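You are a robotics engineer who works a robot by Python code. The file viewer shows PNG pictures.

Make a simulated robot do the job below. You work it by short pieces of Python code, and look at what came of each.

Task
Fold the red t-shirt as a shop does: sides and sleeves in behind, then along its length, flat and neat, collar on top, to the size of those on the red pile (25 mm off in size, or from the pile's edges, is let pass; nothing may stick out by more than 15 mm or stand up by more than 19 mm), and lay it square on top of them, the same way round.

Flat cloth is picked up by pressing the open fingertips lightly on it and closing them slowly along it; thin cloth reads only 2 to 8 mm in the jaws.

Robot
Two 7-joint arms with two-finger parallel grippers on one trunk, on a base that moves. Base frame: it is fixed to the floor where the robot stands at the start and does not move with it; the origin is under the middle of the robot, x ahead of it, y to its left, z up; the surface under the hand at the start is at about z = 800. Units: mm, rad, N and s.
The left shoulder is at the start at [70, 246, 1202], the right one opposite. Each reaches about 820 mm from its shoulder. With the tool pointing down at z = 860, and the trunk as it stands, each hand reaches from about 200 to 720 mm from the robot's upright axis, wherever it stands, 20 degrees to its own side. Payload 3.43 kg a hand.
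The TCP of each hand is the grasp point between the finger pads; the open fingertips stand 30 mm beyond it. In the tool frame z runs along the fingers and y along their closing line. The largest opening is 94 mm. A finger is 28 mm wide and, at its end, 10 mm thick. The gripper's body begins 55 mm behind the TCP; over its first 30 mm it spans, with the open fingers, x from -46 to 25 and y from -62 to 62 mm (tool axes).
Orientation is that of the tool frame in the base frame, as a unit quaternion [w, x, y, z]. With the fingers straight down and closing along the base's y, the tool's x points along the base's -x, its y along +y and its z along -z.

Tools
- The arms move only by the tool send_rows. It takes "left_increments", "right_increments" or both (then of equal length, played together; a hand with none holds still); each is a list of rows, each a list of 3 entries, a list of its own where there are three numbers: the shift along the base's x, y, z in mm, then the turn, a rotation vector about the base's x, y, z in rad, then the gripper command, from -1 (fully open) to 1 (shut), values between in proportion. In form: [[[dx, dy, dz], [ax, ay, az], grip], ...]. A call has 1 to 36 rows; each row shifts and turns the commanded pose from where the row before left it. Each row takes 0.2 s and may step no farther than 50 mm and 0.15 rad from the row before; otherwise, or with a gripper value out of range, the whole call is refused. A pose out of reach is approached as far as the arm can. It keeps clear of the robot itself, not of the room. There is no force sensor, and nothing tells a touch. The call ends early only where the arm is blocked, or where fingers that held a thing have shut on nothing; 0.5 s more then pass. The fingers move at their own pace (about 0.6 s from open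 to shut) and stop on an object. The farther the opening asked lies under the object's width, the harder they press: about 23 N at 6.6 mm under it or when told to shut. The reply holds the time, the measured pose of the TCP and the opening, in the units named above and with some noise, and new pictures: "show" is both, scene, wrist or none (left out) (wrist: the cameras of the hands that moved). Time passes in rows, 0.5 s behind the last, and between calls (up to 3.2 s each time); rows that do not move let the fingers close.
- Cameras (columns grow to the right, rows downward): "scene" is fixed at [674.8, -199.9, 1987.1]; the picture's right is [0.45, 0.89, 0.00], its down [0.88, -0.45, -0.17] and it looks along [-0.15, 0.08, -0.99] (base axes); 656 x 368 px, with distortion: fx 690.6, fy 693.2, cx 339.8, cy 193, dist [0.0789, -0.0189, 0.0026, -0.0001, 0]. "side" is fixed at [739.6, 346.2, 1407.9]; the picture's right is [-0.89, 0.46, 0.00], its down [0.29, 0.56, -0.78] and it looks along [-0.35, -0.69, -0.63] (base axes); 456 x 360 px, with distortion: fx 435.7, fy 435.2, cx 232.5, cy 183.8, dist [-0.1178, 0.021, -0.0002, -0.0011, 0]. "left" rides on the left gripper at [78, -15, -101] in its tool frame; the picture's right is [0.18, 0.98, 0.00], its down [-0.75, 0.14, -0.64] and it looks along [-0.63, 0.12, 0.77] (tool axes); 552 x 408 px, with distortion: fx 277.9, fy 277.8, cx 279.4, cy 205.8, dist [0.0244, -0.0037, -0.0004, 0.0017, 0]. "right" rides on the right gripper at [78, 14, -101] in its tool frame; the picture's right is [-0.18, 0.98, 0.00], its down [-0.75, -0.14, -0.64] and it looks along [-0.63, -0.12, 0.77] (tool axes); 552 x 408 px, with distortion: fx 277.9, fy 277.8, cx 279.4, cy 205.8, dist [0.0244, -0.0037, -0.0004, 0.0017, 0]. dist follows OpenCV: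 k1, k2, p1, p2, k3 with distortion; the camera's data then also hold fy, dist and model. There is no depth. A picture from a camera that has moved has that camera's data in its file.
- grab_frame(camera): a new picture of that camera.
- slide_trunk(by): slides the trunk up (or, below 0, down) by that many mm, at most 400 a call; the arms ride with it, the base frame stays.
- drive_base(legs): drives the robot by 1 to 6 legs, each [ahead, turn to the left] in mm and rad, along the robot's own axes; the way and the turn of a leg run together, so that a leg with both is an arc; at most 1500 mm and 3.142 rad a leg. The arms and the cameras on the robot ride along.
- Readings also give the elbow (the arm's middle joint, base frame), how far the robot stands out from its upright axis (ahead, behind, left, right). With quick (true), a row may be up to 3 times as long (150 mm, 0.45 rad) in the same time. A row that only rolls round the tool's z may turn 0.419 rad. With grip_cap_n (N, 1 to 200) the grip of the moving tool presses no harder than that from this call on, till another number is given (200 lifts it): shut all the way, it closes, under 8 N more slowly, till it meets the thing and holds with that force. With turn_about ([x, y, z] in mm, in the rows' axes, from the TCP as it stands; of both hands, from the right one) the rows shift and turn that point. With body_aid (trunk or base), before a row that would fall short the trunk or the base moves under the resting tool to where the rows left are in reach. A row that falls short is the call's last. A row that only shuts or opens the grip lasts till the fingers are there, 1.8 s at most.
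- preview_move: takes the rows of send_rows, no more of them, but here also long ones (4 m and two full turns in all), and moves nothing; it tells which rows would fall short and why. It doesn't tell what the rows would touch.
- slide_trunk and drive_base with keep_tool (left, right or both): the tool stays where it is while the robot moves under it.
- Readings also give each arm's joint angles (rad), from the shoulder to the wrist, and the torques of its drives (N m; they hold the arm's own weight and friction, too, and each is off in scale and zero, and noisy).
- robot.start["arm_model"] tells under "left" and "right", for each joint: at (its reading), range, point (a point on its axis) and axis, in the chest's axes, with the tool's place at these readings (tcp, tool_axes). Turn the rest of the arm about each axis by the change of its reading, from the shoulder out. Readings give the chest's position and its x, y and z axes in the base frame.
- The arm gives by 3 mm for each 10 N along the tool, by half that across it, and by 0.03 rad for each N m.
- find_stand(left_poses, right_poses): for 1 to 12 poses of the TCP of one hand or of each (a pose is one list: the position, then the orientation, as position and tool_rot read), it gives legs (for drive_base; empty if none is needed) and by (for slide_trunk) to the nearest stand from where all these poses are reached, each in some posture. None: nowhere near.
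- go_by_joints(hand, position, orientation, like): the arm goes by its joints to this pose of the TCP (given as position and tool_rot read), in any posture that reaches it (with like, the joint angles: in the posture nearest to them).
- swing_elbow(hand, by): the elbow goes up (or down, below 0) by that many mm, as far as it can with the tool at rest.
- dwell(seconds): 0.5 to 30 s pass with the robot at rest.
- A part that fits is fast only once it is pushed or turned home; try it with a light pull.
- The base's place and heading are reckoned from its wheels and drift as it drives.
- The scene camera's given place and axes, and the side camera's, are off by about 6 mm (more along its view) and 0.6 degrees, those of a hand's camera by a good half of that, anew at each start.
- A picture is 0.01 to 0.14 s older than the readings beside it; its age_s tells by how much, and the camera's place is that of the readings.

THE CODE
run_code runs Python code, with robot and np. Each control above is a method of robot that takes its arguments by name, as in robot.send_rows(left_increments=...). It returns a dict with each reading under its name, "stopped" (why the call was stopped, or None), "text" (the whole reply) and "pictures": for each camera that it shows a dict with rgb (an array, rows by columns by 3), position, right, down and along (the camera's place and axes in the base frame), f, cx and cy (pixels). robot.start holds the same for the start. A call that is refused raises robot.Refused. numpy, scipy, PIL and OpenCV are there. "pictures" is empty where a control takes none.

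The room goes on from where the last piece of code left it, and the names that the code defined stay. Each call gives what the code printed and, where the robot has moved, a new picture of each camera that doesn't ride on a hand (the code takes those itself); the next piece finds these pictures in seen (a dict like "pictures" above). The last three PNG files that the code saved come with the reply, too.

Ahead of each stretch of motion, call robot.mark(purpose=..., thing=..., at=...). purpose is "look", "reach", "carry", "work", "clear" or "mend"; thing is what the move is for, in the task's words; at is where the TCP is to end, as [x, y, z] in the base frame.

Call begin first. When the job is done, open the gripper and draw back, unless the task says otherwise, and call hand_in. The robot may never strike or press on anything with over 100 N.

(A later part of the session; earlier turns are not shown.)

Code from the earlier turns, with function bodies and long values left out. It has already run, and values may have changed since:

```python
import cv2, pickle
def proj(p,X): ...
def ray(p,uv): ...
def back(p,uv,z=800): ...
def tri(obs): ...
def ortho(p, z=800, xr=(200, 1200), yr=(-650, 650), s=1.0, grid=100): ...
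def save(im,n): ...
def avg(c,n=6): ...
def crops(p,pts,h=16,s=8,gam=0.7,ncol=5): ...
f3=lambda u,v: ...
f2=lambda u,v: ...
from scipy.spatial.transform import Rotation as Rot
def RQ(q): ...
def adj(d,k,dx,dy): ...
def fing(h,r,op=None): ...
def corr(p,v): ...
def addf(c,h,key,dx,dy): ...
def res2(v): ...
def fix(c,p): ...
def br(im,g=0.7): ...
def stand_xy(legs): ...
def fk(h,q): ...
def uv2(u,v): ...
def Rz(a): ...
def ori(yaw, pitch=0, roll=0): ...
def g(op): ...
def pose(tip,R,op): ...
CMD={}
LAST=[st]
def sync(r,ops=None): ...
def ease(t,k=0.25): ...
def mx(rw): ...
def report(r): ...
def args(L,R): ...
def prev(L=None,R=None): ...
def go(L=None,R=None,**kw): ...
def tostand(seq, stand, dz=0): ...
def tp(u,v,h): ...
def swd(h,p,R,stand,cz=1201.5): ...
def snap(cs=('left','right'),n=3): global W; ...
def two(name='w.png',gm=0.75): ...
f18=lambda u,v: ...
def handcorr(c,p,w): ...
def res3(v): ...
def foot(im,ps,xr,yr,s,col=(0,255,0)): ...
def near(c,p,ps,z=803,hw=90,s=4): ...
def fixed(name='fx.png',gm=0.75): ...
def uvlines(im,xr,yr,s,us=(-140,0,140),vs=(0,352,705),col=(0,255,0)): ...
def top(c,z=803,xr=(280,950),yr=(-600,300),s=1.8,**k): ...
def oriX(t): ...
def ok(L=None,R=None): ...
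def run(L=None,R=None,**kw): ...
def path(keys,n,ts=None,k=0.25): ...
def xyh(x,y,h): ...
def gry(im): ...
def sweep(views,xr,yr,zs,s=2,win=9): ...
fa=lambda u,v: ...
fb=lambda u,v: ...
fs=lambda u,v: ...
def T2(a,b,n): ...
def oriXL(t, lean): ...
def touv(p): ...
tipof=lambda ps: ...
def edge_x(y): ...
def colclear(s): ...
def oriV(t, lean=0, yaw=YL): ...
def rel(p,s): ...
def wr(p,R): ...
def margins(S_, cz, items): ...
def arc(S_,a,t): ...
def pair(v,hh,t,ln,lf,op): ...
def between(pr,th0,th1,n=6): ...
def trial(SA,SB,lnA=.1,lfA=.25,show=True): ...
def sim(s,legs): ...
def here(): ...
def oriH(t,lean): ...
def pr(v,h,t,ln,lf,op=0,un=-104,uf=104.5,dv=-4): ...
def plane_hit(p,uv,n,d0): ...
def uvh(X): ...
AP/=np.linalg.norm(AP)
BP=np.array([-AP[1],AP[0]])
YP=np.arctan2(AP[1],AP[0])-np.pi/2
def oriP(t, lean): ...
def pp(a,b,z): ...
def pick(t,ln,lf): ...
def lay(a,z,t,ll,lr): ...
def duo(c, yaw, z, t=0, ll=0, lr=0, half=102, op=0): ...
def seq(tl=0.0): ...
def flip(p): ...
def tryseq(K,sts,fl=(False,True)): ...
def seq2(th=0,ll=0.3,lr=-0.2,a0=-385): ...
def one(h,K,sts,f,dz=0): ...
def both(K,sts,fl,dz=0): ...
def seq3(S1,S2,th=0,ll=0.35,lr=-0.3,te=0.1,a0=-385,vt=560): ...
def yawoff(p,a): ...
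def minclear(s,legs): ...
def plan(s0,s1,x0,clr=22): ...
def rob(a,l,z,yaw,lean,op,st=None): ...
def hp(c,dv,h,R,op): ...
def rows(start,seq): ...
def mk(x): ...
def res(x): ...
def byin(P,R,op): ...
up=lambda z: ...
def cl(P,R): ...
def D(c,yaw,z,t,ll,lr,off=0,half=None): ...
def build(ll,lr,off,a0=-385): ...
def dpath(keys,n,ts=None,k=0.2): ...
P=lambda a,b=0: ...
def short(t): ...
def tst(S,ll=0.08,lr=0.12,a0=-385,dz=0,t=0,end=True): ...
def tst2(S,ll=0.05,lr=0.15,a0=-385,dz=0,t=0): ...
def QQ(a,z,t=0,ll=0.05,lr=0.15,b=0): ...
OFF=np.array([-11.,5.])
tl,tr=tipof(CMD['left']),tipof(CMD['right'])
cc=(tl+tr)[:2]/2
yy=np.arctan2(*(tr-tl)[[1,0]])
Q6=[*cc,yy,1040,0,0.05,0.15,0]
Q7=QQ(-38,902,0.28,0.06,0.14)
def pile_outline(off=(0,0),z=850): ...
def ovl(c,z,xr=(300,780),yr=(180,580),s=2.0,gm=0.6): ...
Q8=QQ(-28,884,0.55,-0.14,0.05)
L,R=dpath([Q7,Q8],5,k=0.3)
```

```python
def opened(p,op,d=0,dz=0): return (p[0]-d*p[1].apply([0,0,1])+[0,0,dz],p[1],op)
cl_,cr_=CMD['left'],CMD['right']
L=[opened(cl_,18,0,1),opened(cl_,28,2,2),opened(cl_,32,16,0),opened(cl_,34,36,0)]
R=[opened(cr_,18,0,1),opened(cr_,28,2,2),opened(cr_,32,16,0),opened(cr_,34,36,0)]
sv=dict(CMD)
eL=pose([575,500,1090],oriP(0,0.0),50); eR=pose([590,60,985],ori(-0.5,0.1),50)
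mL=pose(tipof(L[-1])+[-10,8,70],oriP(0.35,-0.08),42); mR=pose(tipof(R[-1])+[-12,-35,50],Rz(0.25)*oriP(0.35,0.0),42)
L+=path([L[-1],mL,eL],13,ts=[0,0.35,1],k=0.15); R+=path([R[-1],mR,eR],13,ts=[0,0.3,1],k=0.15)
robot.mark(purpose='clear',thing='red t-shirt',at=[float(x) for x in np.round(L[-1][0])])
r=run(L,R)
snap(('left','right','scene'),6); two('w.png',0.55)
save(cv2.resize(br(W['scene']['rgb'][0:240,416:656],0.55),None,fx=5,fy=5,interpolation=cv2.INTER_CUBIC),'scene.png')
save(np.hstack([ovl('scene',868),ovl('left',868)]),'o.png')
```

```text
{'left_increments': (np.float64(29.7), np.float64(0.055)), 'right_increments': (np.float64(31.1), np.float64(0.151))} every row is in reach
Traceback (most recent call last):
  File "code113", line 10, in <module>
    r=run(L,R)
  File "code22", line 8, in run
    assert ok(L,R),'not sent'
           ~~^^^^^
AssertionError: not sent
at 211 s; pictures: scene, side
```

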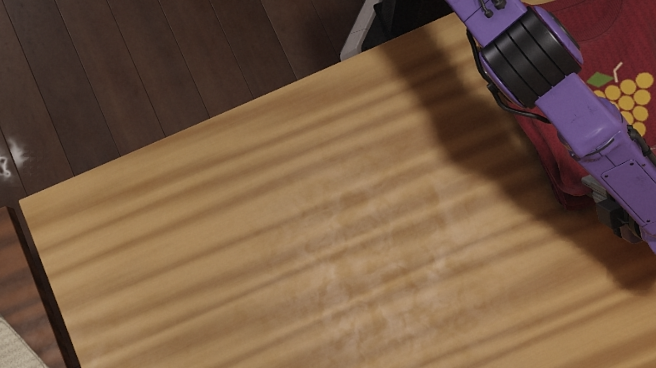

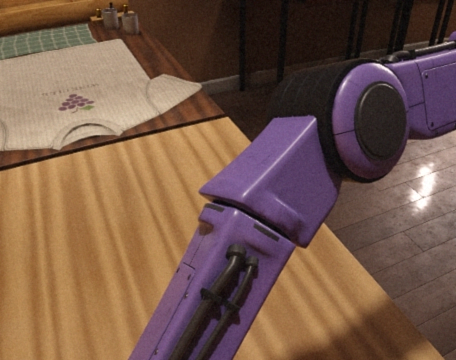

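```python
L=L[:4]; R=R[:4]
L+=path([L[-1],mL,eL],14,ts=[0,0.35,1],k=0.15); R+=path([R[-1],mR,eR],14,ts=[0,0.3,1],k=0.15)
robot.mark(purpose='clear',thing='red t-shirt',at=[float(x) for x in np.round(L[-1][0])])
r=run(L,R)
snap(('left','right','scene'),6); two('w.png',0.55)
save(cv2.resize(br(W['scene']['rgb'][0:240,416:656],0.55),None,fx=5,fy=5,interpolation=cv2.INTER_CUBIC),'scene.png')
save(np.hstack([ovl('scene',868),ovl('left',868)]),'o.png')
```

```text
t 215.0 stopped None base [184.7, 350.3, -0.107] chest [187.3, 351.4, 1199.0]
left [574.3, 500.0, 1120.2] err [-0.7  0.   0.2] roterr [ 0.001 -0.004  0.   ] open 48.5 q [1.861, 1.075, 1.641, 2.257, -0.513, -2.149, 0.38] tau [10.11, -0.37, 7.46, -2.43, 0.13, -0.09, 0.01] elb [464.0, 811.0, 1248.0]
right [587.2, 61.7, 1015.0] err [-0.2  0.3  0.1] roterr [ 0.001  0.001 -0.002] open 51.2 q [2.637, 0.735, 0.382, 2.189, -0.887, -1.103, 1.599] tau [11.08, -3.65, 5.32, -3.26, 0.09, -0.02, 0.01] elb [341.0, -100.0, 1381.0]
at 215 s; pictures: scene, side, w.png, scene.png, o.png
```

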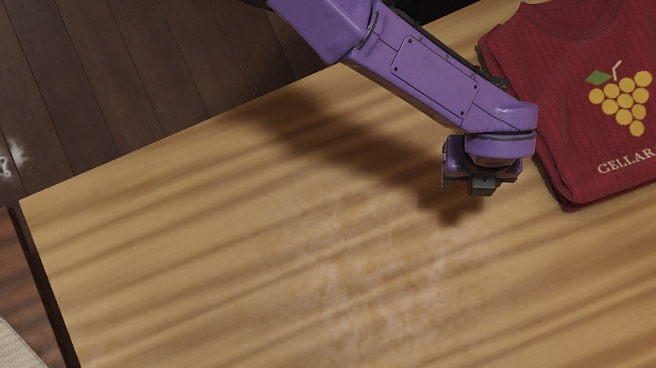

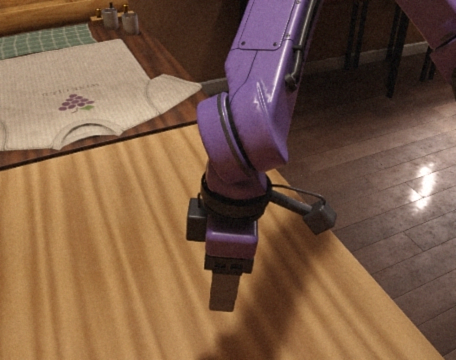

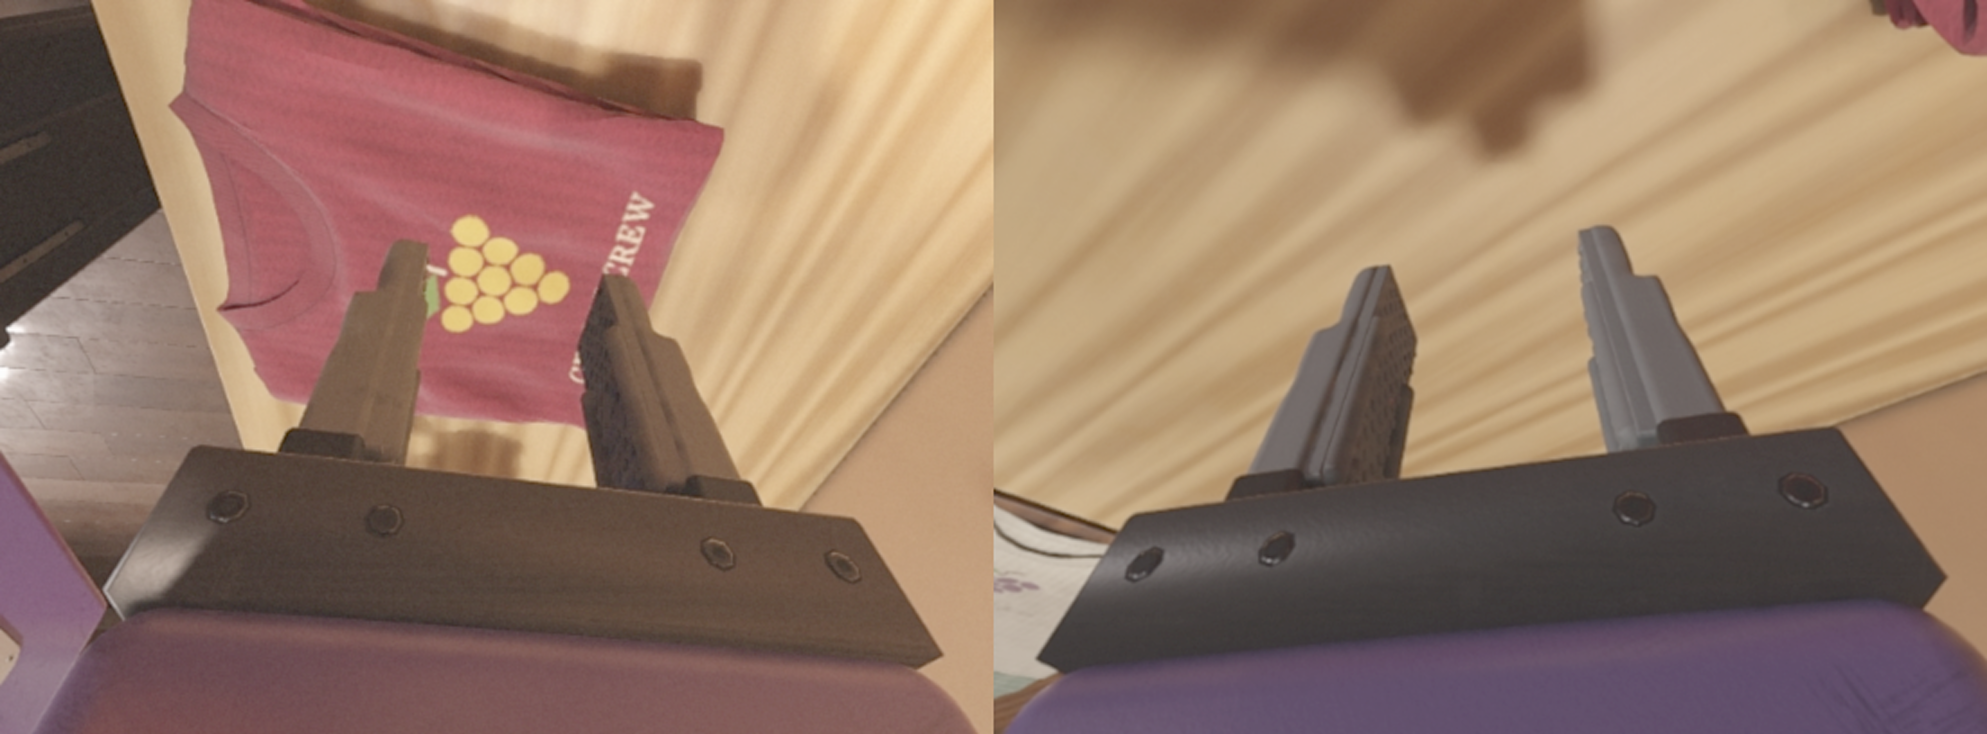

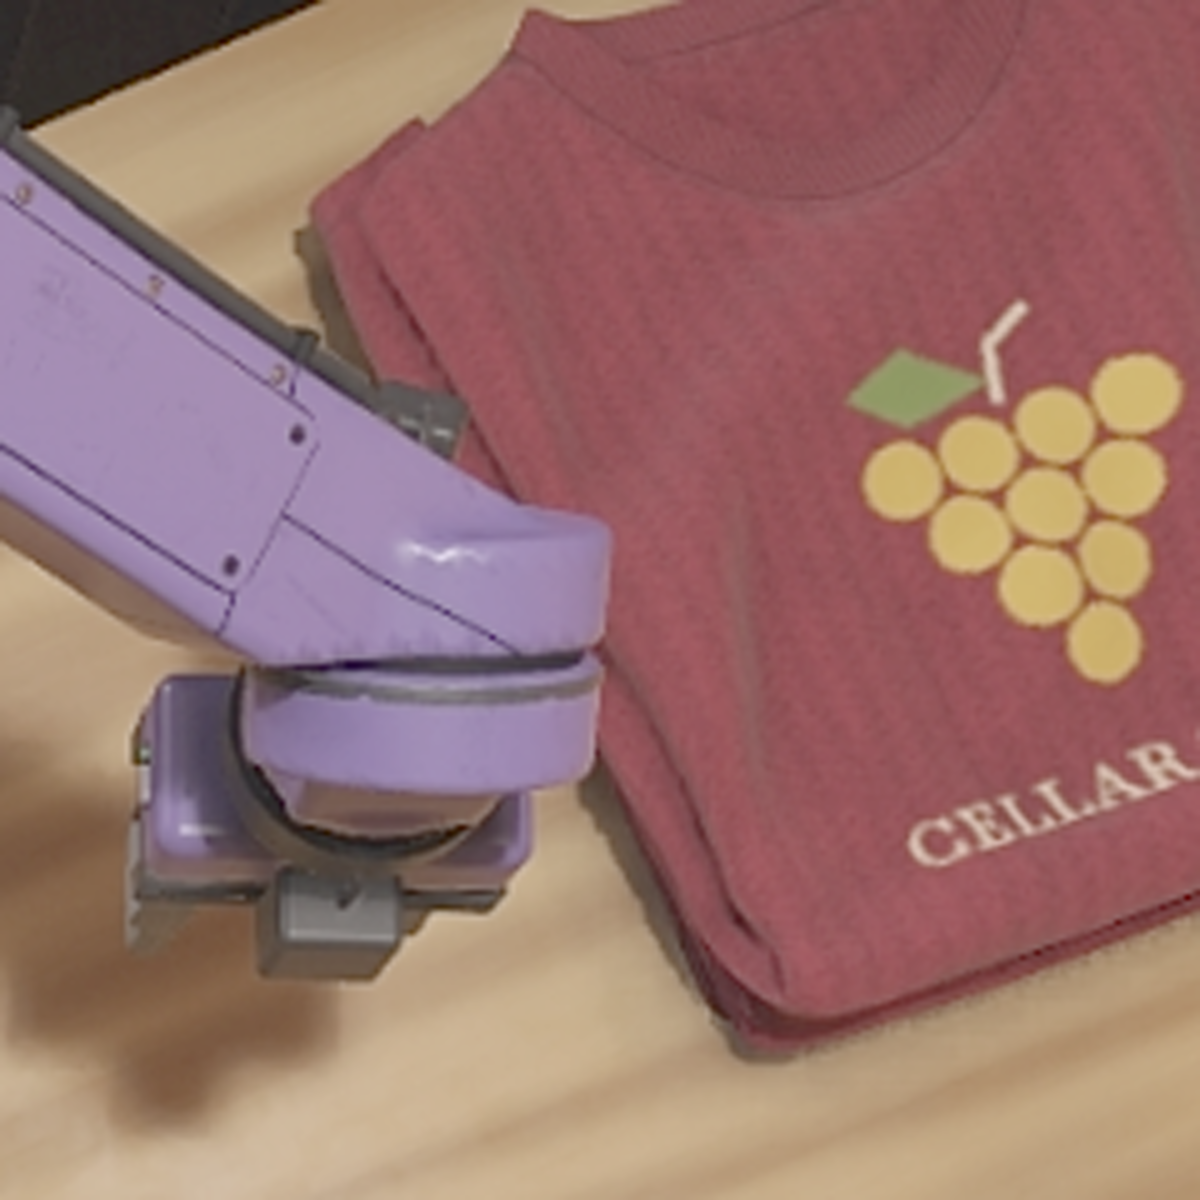

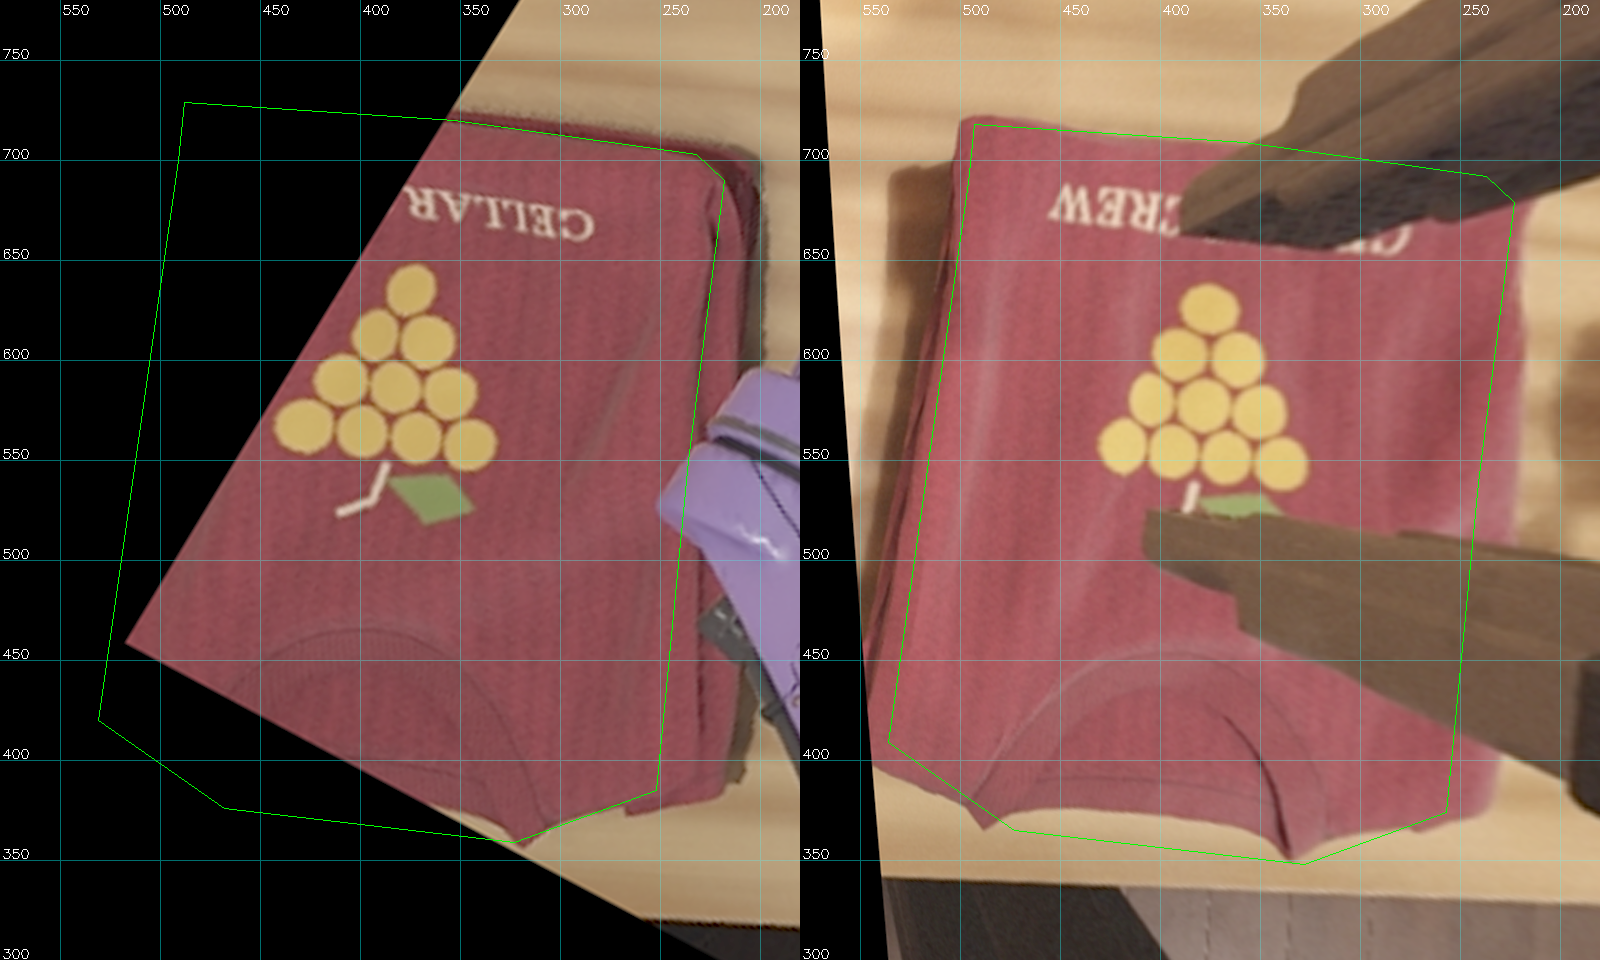

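```python
YQ=YP+np.pi/2
def oY(tilt,lean=0,yaw=None): return Rot.from_rotvec(np.r_[-tilt*AP,0])*ori(YQ if yaw is None else yaw,lean)   # closing across the pile; tilt>0: wrist to +y
def oR(lean,t=0): return Rot.from_rotvec(np.r_[t*BP,0])*ori(YP+np.pi,lean)   # closing along the pile, camera on the -y side; lean>0: wrist to -y
Ls=[pose([470,380,1000],oY(0,0,-0.9),40),pose([425,271,930],oY(-0.05),38),pose([425,271,872],oY(-0.08),38),pose([428,305,925],oY(0.35),0),pose([432,345,942],oY(0.7),0),pose([432,345,942],oY(0.7),0),pose([432,345,942],oY(0.7),0),pose([430,310,900],oY(0.7),0),pose([427,290,885],oY(0.7),0)]
Rs=[pose([520,80,960],ori(0.5,0.3),45),pose([450,110,930],oR(0.55),45),pose([450,110,930],oR(0.55),45),pose([450,130,920],oR(0.55),45),pose([440,240,900],oR(0.55),45),pose([440,272,866],oR(0.55),45),pose([446,332,878],oR(0.65),0),pose([443,305,872],oR(0.7),94),pose([440,280,872],oR(0.7),94)]
for dx in (0,60,110):
    S=sim(here(),[[-dx,0]])
    print(dx,short(robot.preview_move(**args(tostand(Ls,S),tostand(Rs,S)))['text']))
    print('   L alone',short(robot.preview_move(**args(tostand(Ls,S),None))['text']),'| R alone',short(robot.preview_move(**args(None,tostand(Rs,S)))['text']))
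```

```text
0 left: row 5, 6, 7, 8 (row 5: joint 4 at its end; short by 41.0 mm and 0.279 rad) | right: row 1, 2, 3, 4, 5, 6, 7, 8, 9 (row 1: joint 4 at its end; short by 14.0 mm and 0.14 rad)
   L alone left: row 5, 6, 7, 8 (row 5: joint 4 at its end; short by 41.0 mm and 0.279 rad) | R alone right: row 1, 2, 3, 4, 5, 6, 7, 8, 9 (row 1: joint 4 at its end; short by 14.0 mm and 0.14 rad)
60 every row is in reach
   L alone every row is in reach | R alone every row is in reach
110 every row is in reach
   L alone every row is in reach | R alone every row is in reach
at 215 s; pictures: scene, side
```

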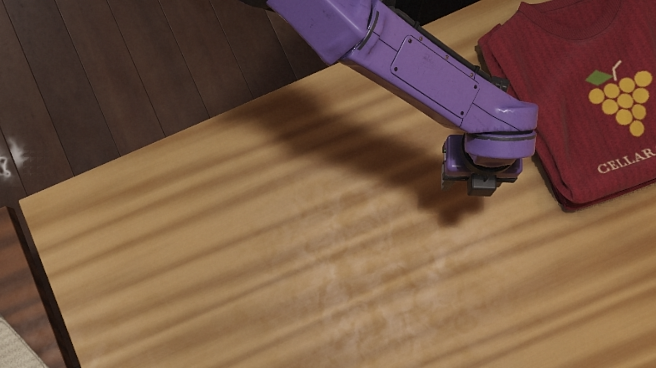

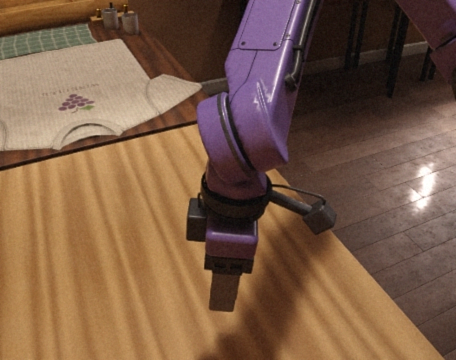

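```python
robot.mark(purpose='mend',thing='red t-shirt',at=[425,271,905])
r=robot.drive_base(legs=[[-100,0]]); LAST.append(r); sync(r); report(r)
snap(('left','scene'),4)
a=np.hstack([ovl('scene',874),ovl('left',874)]); save(a,'o.png')
eL=pose([432,300,985],oY(0.1),38); eR=pose([455,150,925],oR(0.6),60)
L=path([CMD['left'],eL],18,k=0.15); R=path([CMD['right'],eR],18,k=0.15)
r=run(L,R)
snap(('left','right','scene'),6); two('w.png',0.55)
save(cv2.resize(br(W['right']['rgb'][0:260],0.5),None,fx=3.4,fy=3.4,interpolation=cv2.INTER_CUBIC),'z.png')
```

```text
t 216.8 stopped None base [88.9, 360.3, -0.106] chest [88.5, 361.8, 1199.0]
left [476.1, 509.3, 1119.4] err [0. 0. 0.] roterr [0. 0. 0.] open 48.5 q [1.859, 1.075, 1.641, 2.255, -0.515, -2.149, 0.379] tau [9.66, -0.97, 7.23, -2.44, 0.15, -0.06, 0.04] elb [365.0, 821.0, 1248.0]
right [487.5, 71.0, 1014.2] err [0. 0. 0.] roterr [0. 0. 0.] open 51.2 q [2.637, 0.735, 0.382, 2.189, -0.885, -1.103, 1.599] tau [10.14, -4.29, 5.53, -3.48, 0.13, -0.07, -0.01] elb [240.0, -90.0, 1380.0]
t 220.9 stopped None base [88.9, 360.3, -0.106] chest [86.9, 361.8, 1198.5]
left [431.3, 302.7, 1015.8] err [-1.  -0.3  0.9] roterr [-0.     0.    -0.001] open 39.6 q [1.887, 0.374, 1.33, 2.061, -0.948, -1.459, 2.044] tau [11.77, 1.79, 7.98, -1.84, -0.02, 0.15, 0.11] elb [459.0, 648.0, 1279.0]
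right [451.7, 133.0, 950.7] err [-1.4 -0.2  0.9] roterr [ 0.001  0.002 -0.   ] open 60.1 q [2.192, 1.243, 0.606, 2.217, -0.866, -0.874, -0.77] tau [8.68, -4.8, 7.11, 0.29, 0.45, 0.27, -0.02] elb [202.0, -169.0, 1242.0]
at 221 s; pictures: scene, side, o.png, w.png, z.png
```

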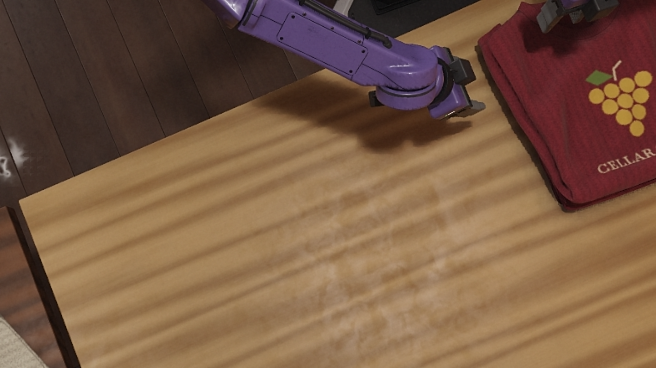

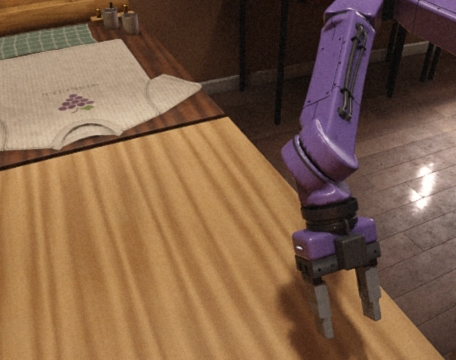

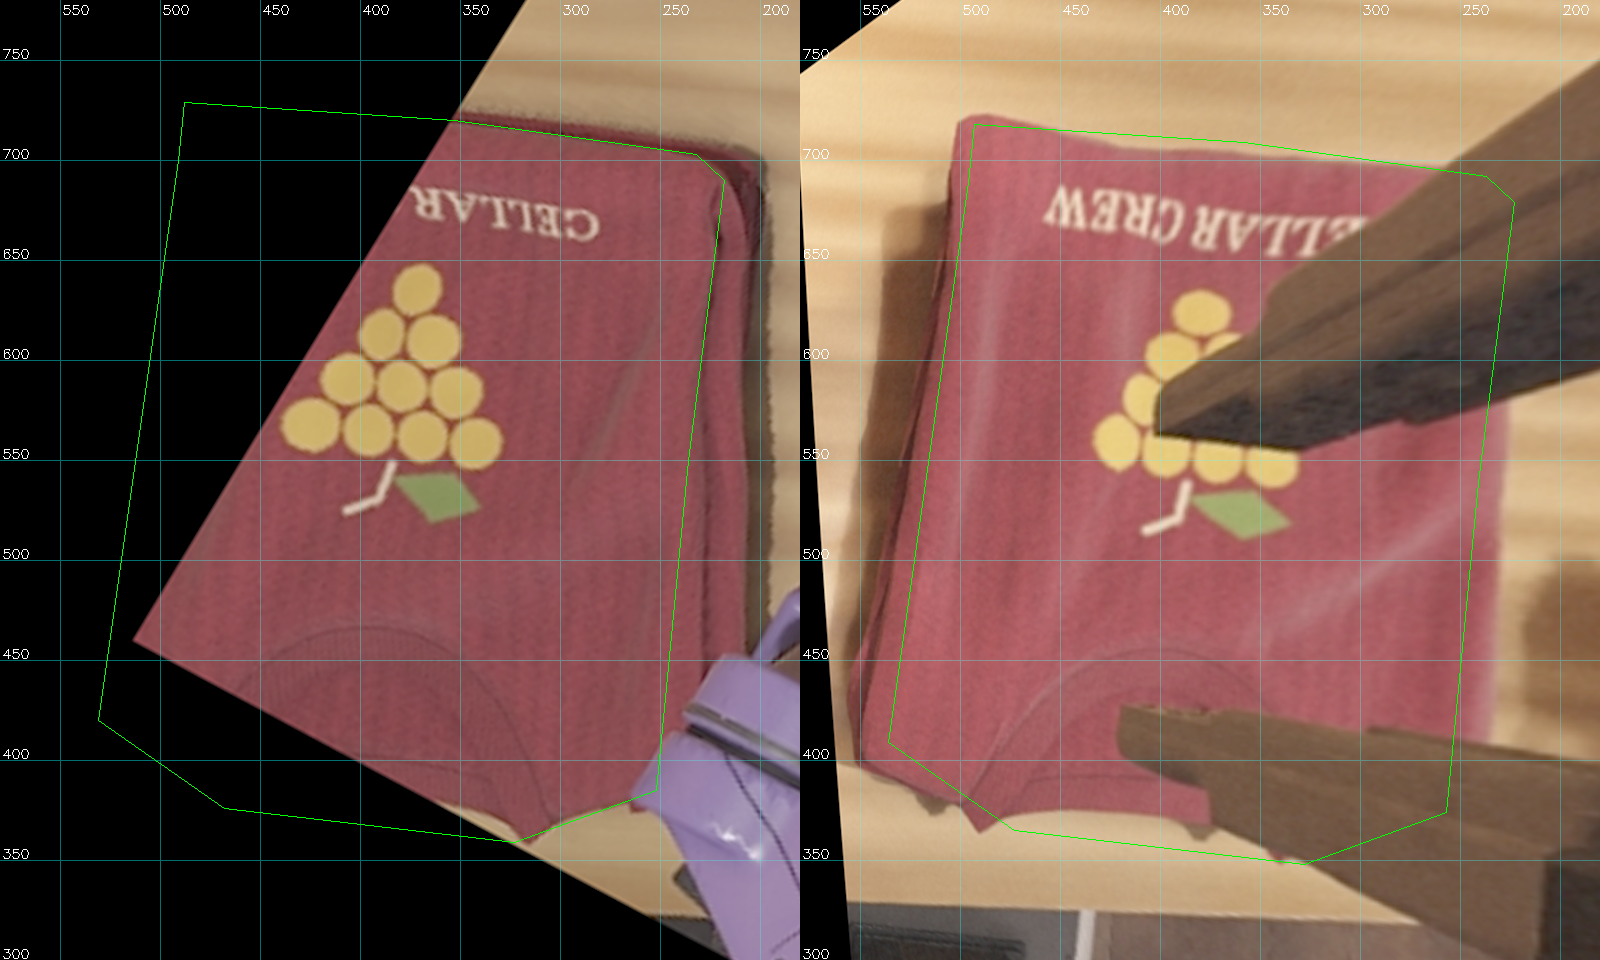

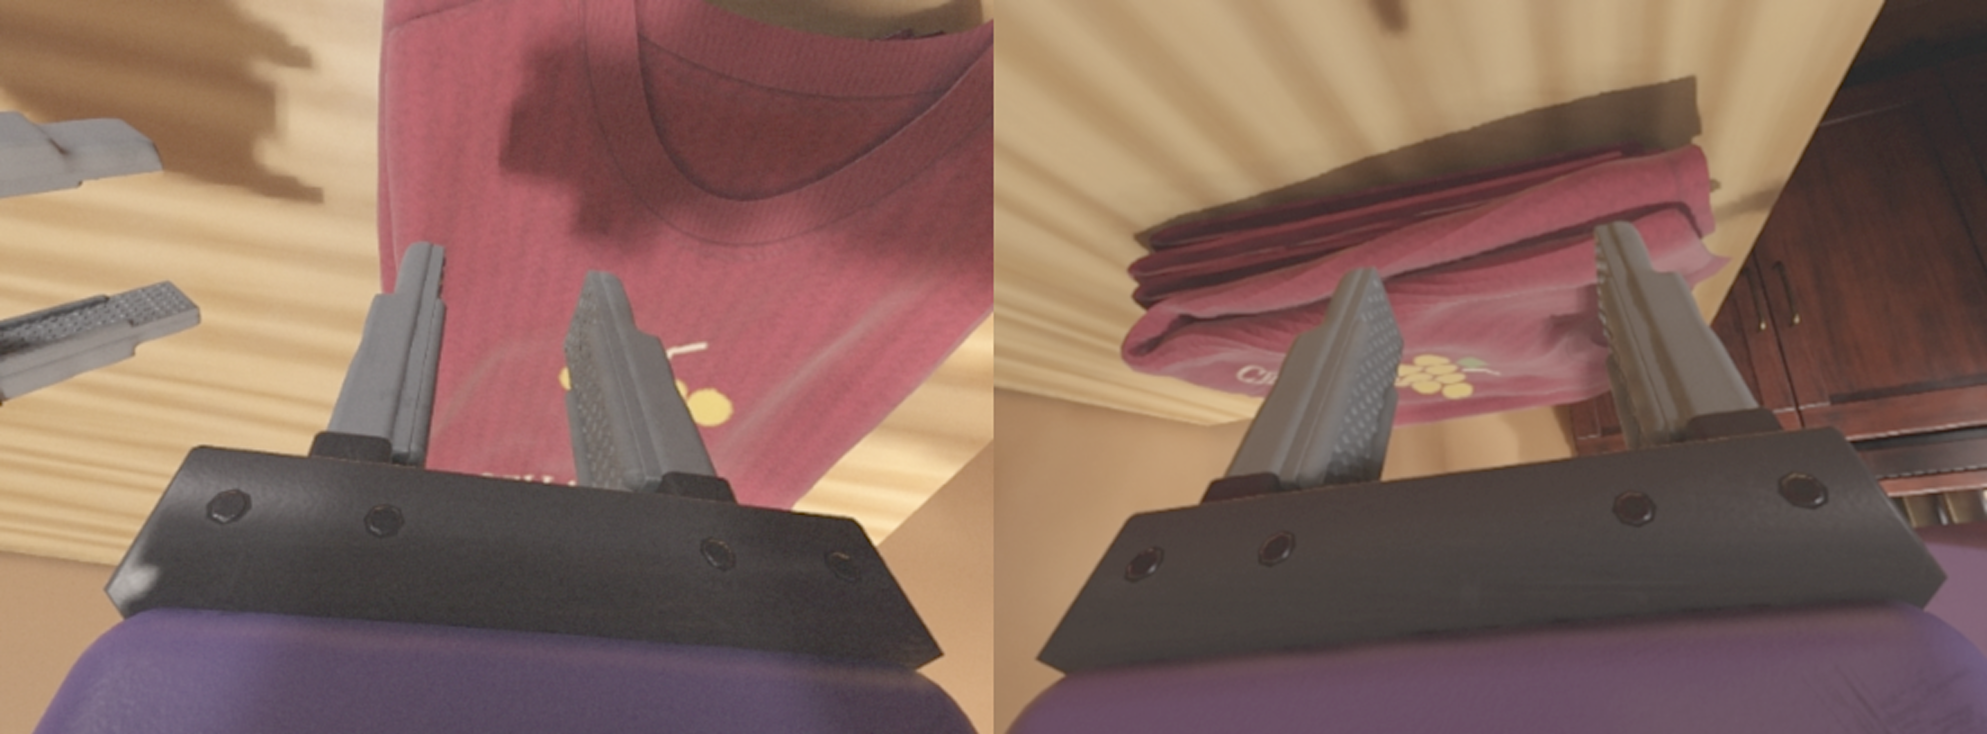

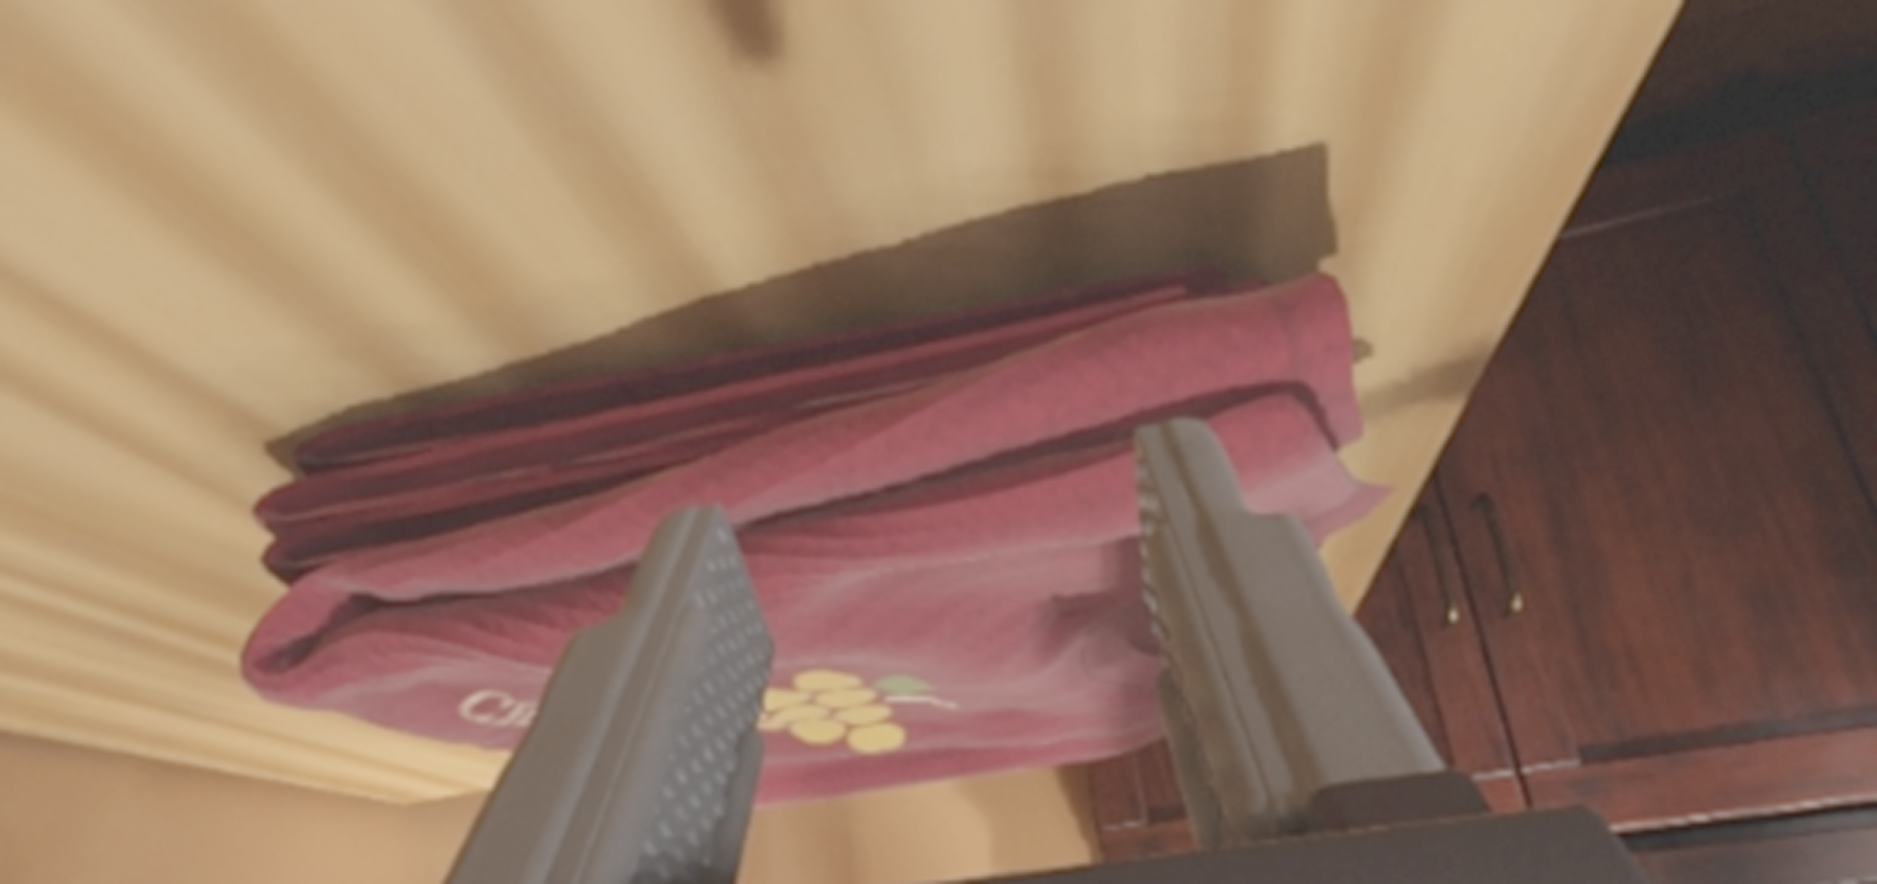

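```python
snap(('left','right','scene','side'),3)
two('w.png')
save(np.hstack([ovl('scene',875),ovl('side',875)]),'o.png')
save(cv2.resize(br(W['scene']['rgb'],0.8),None,fx=2,fy=2,interpolation=cv2.INTER_CUBIC),'s.png')
report(LAST[-1])
for h in CMD: print(h,tipof(CMD[h]),CMD[h][2])
print(YQ,YP,AP,BP)
```

```text
t 220.9 stopped None base [88.9, 360.3, -0.106] chest [86.9, 361.8, 1198.5]
left [431.3, 302.7, 1015.8] err [-1.  -0.3  0.9] roterr [-0.     0.    -0.001] open 39.6 q [1.887, 0.374, 1.33, 2.061, -0.948, -1.459, 2.044] tau [11.77, 1.79, 7.98, -1.84, -0.02, 0.15, 0.11] elb [459.0, 648.0, 1279.0]
right [451.7, 133.0, 950.7] err [-1.4 -0.2  0.9] roterr [ 0.001  0.002 -0.   ] open 60.1 q [2.192, 1.243, 0.606, 2.217, -0.866, -0.874, -0.77] tau [8.68, -4.8, 7.11, 0.29, 0.45, 0.27, -0.02] elb [202.0, -169.0, 1242.0]
left [432. 300. 985.] 38.0
right [455. 150. 925.] 60.0
-0.11319612729822559 -1.6839924540931221 [ 0.99360016 -0.11295454] [0.11295454 0.99360016]
at 221 s; pictures: w.png, o.png, s.png
```

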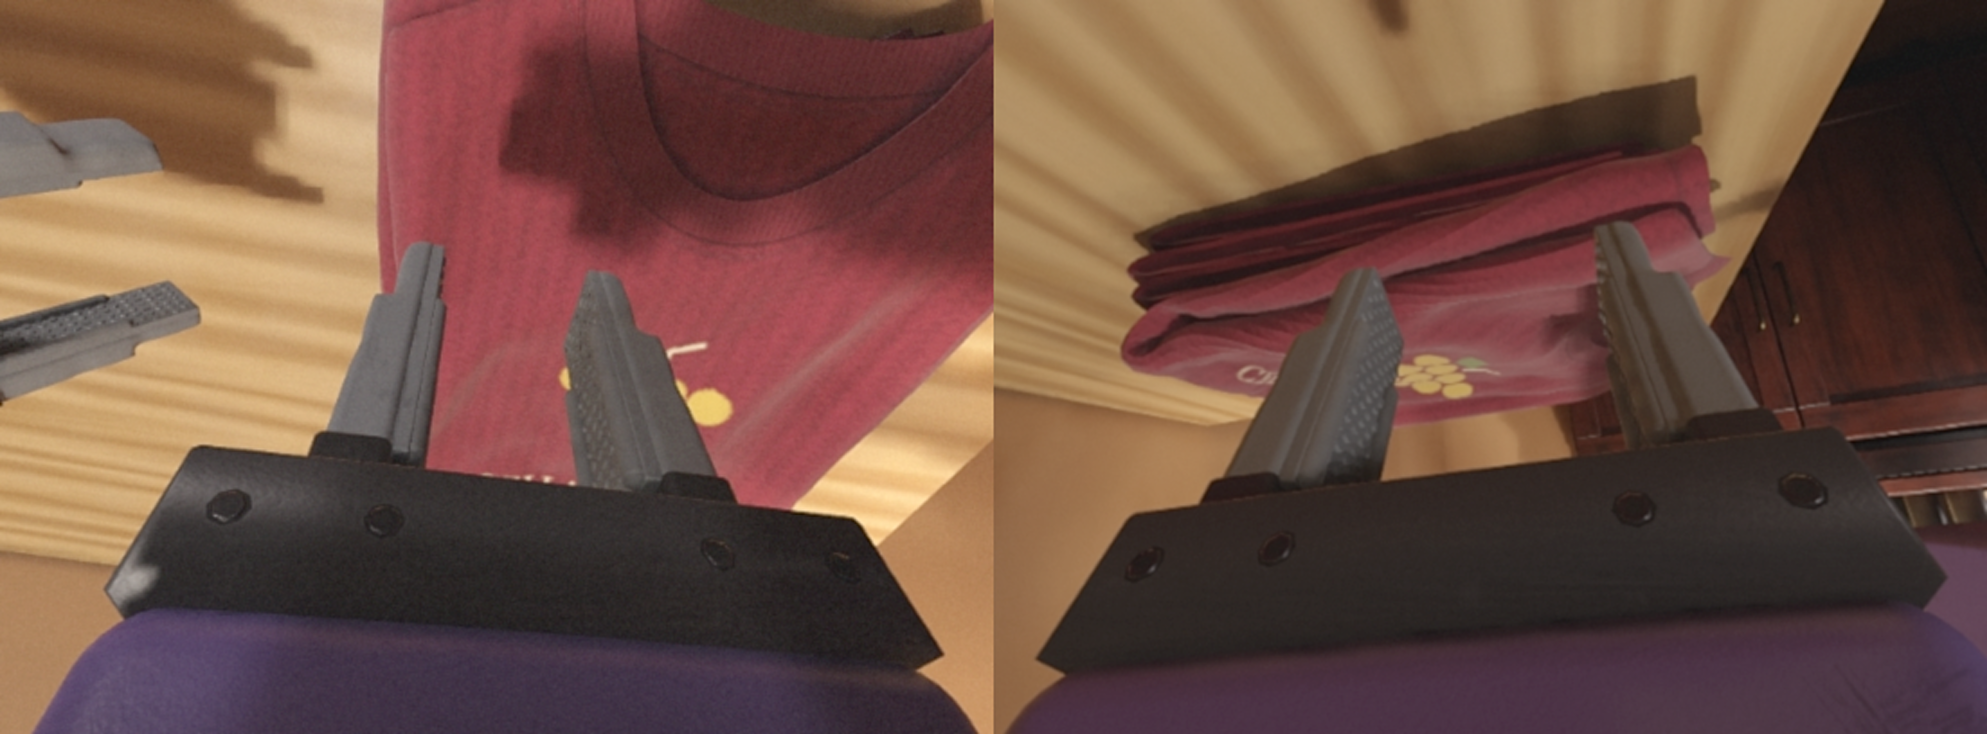

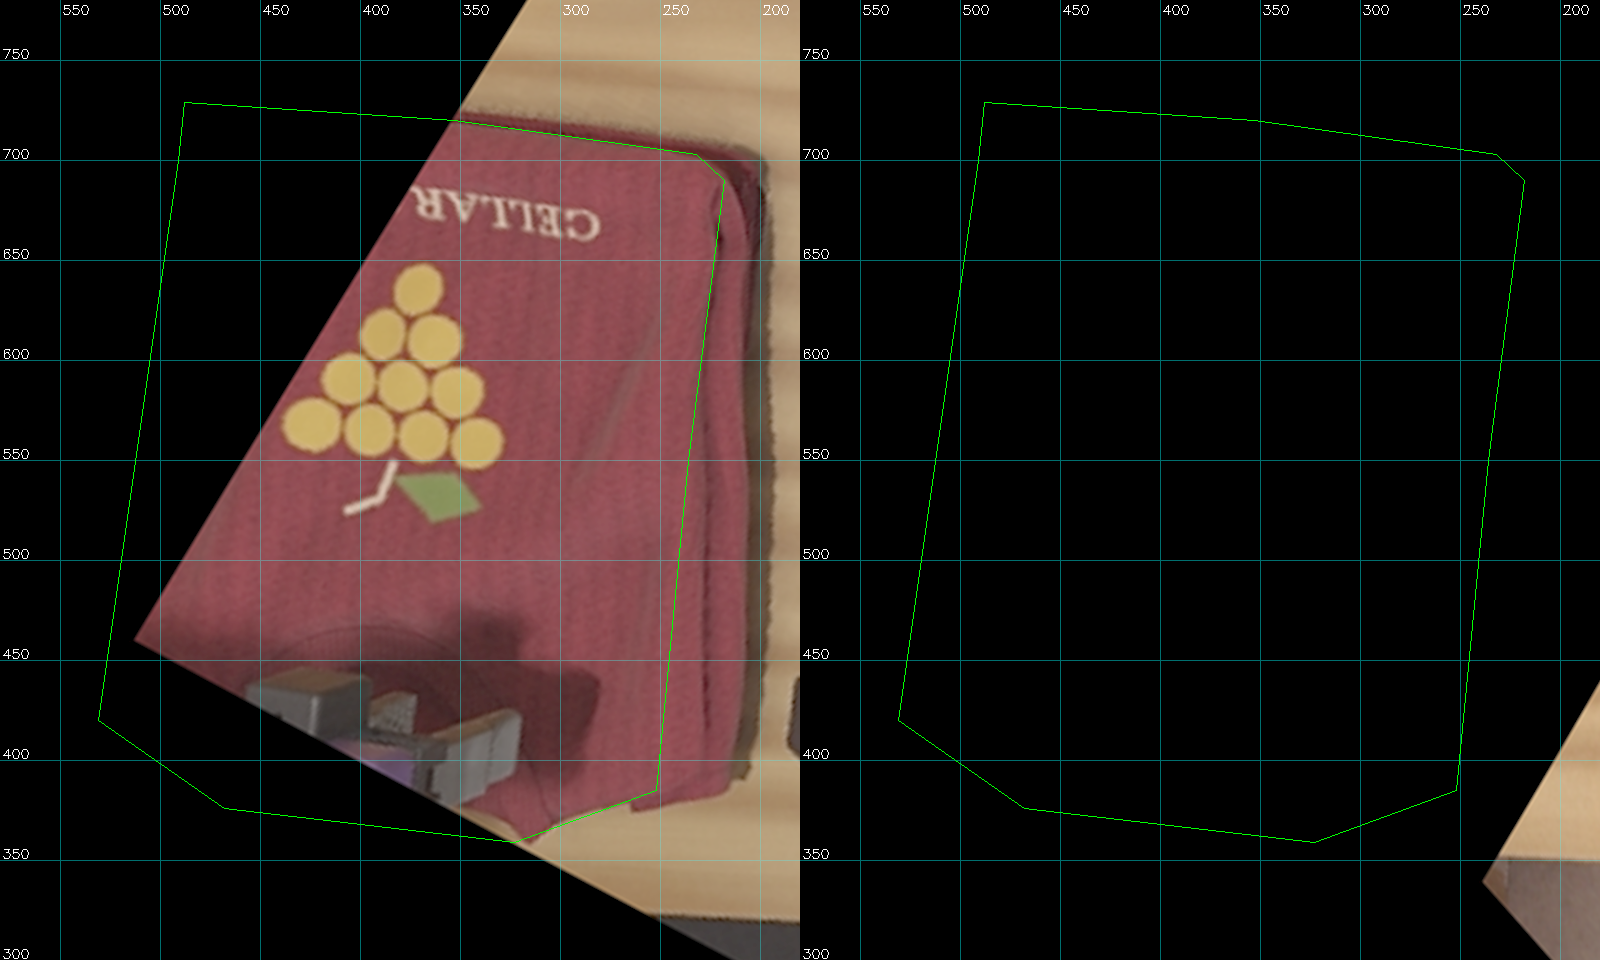

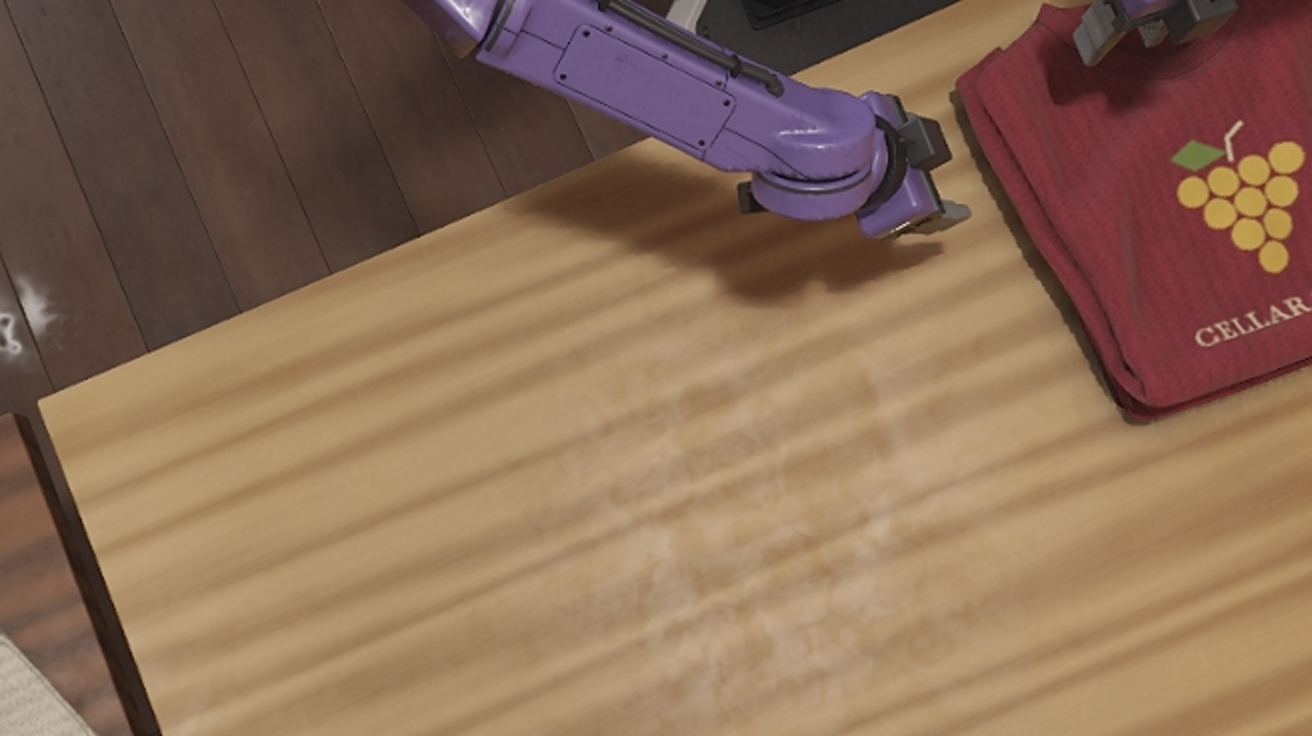

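```python
im=W['right']['rgb'][30:260,50:440][::-1,::-1]
save(cv2.resize(br(im,0.6),None,fx=4.5,fy=4.5,interpolation=cv2.INTER_CUBIC),'r.png')
save(ovl('left',872,(300,620),(180,480),3.0),'l.png')
```

```text
at 221 s; pictures: r.png, l.png
```

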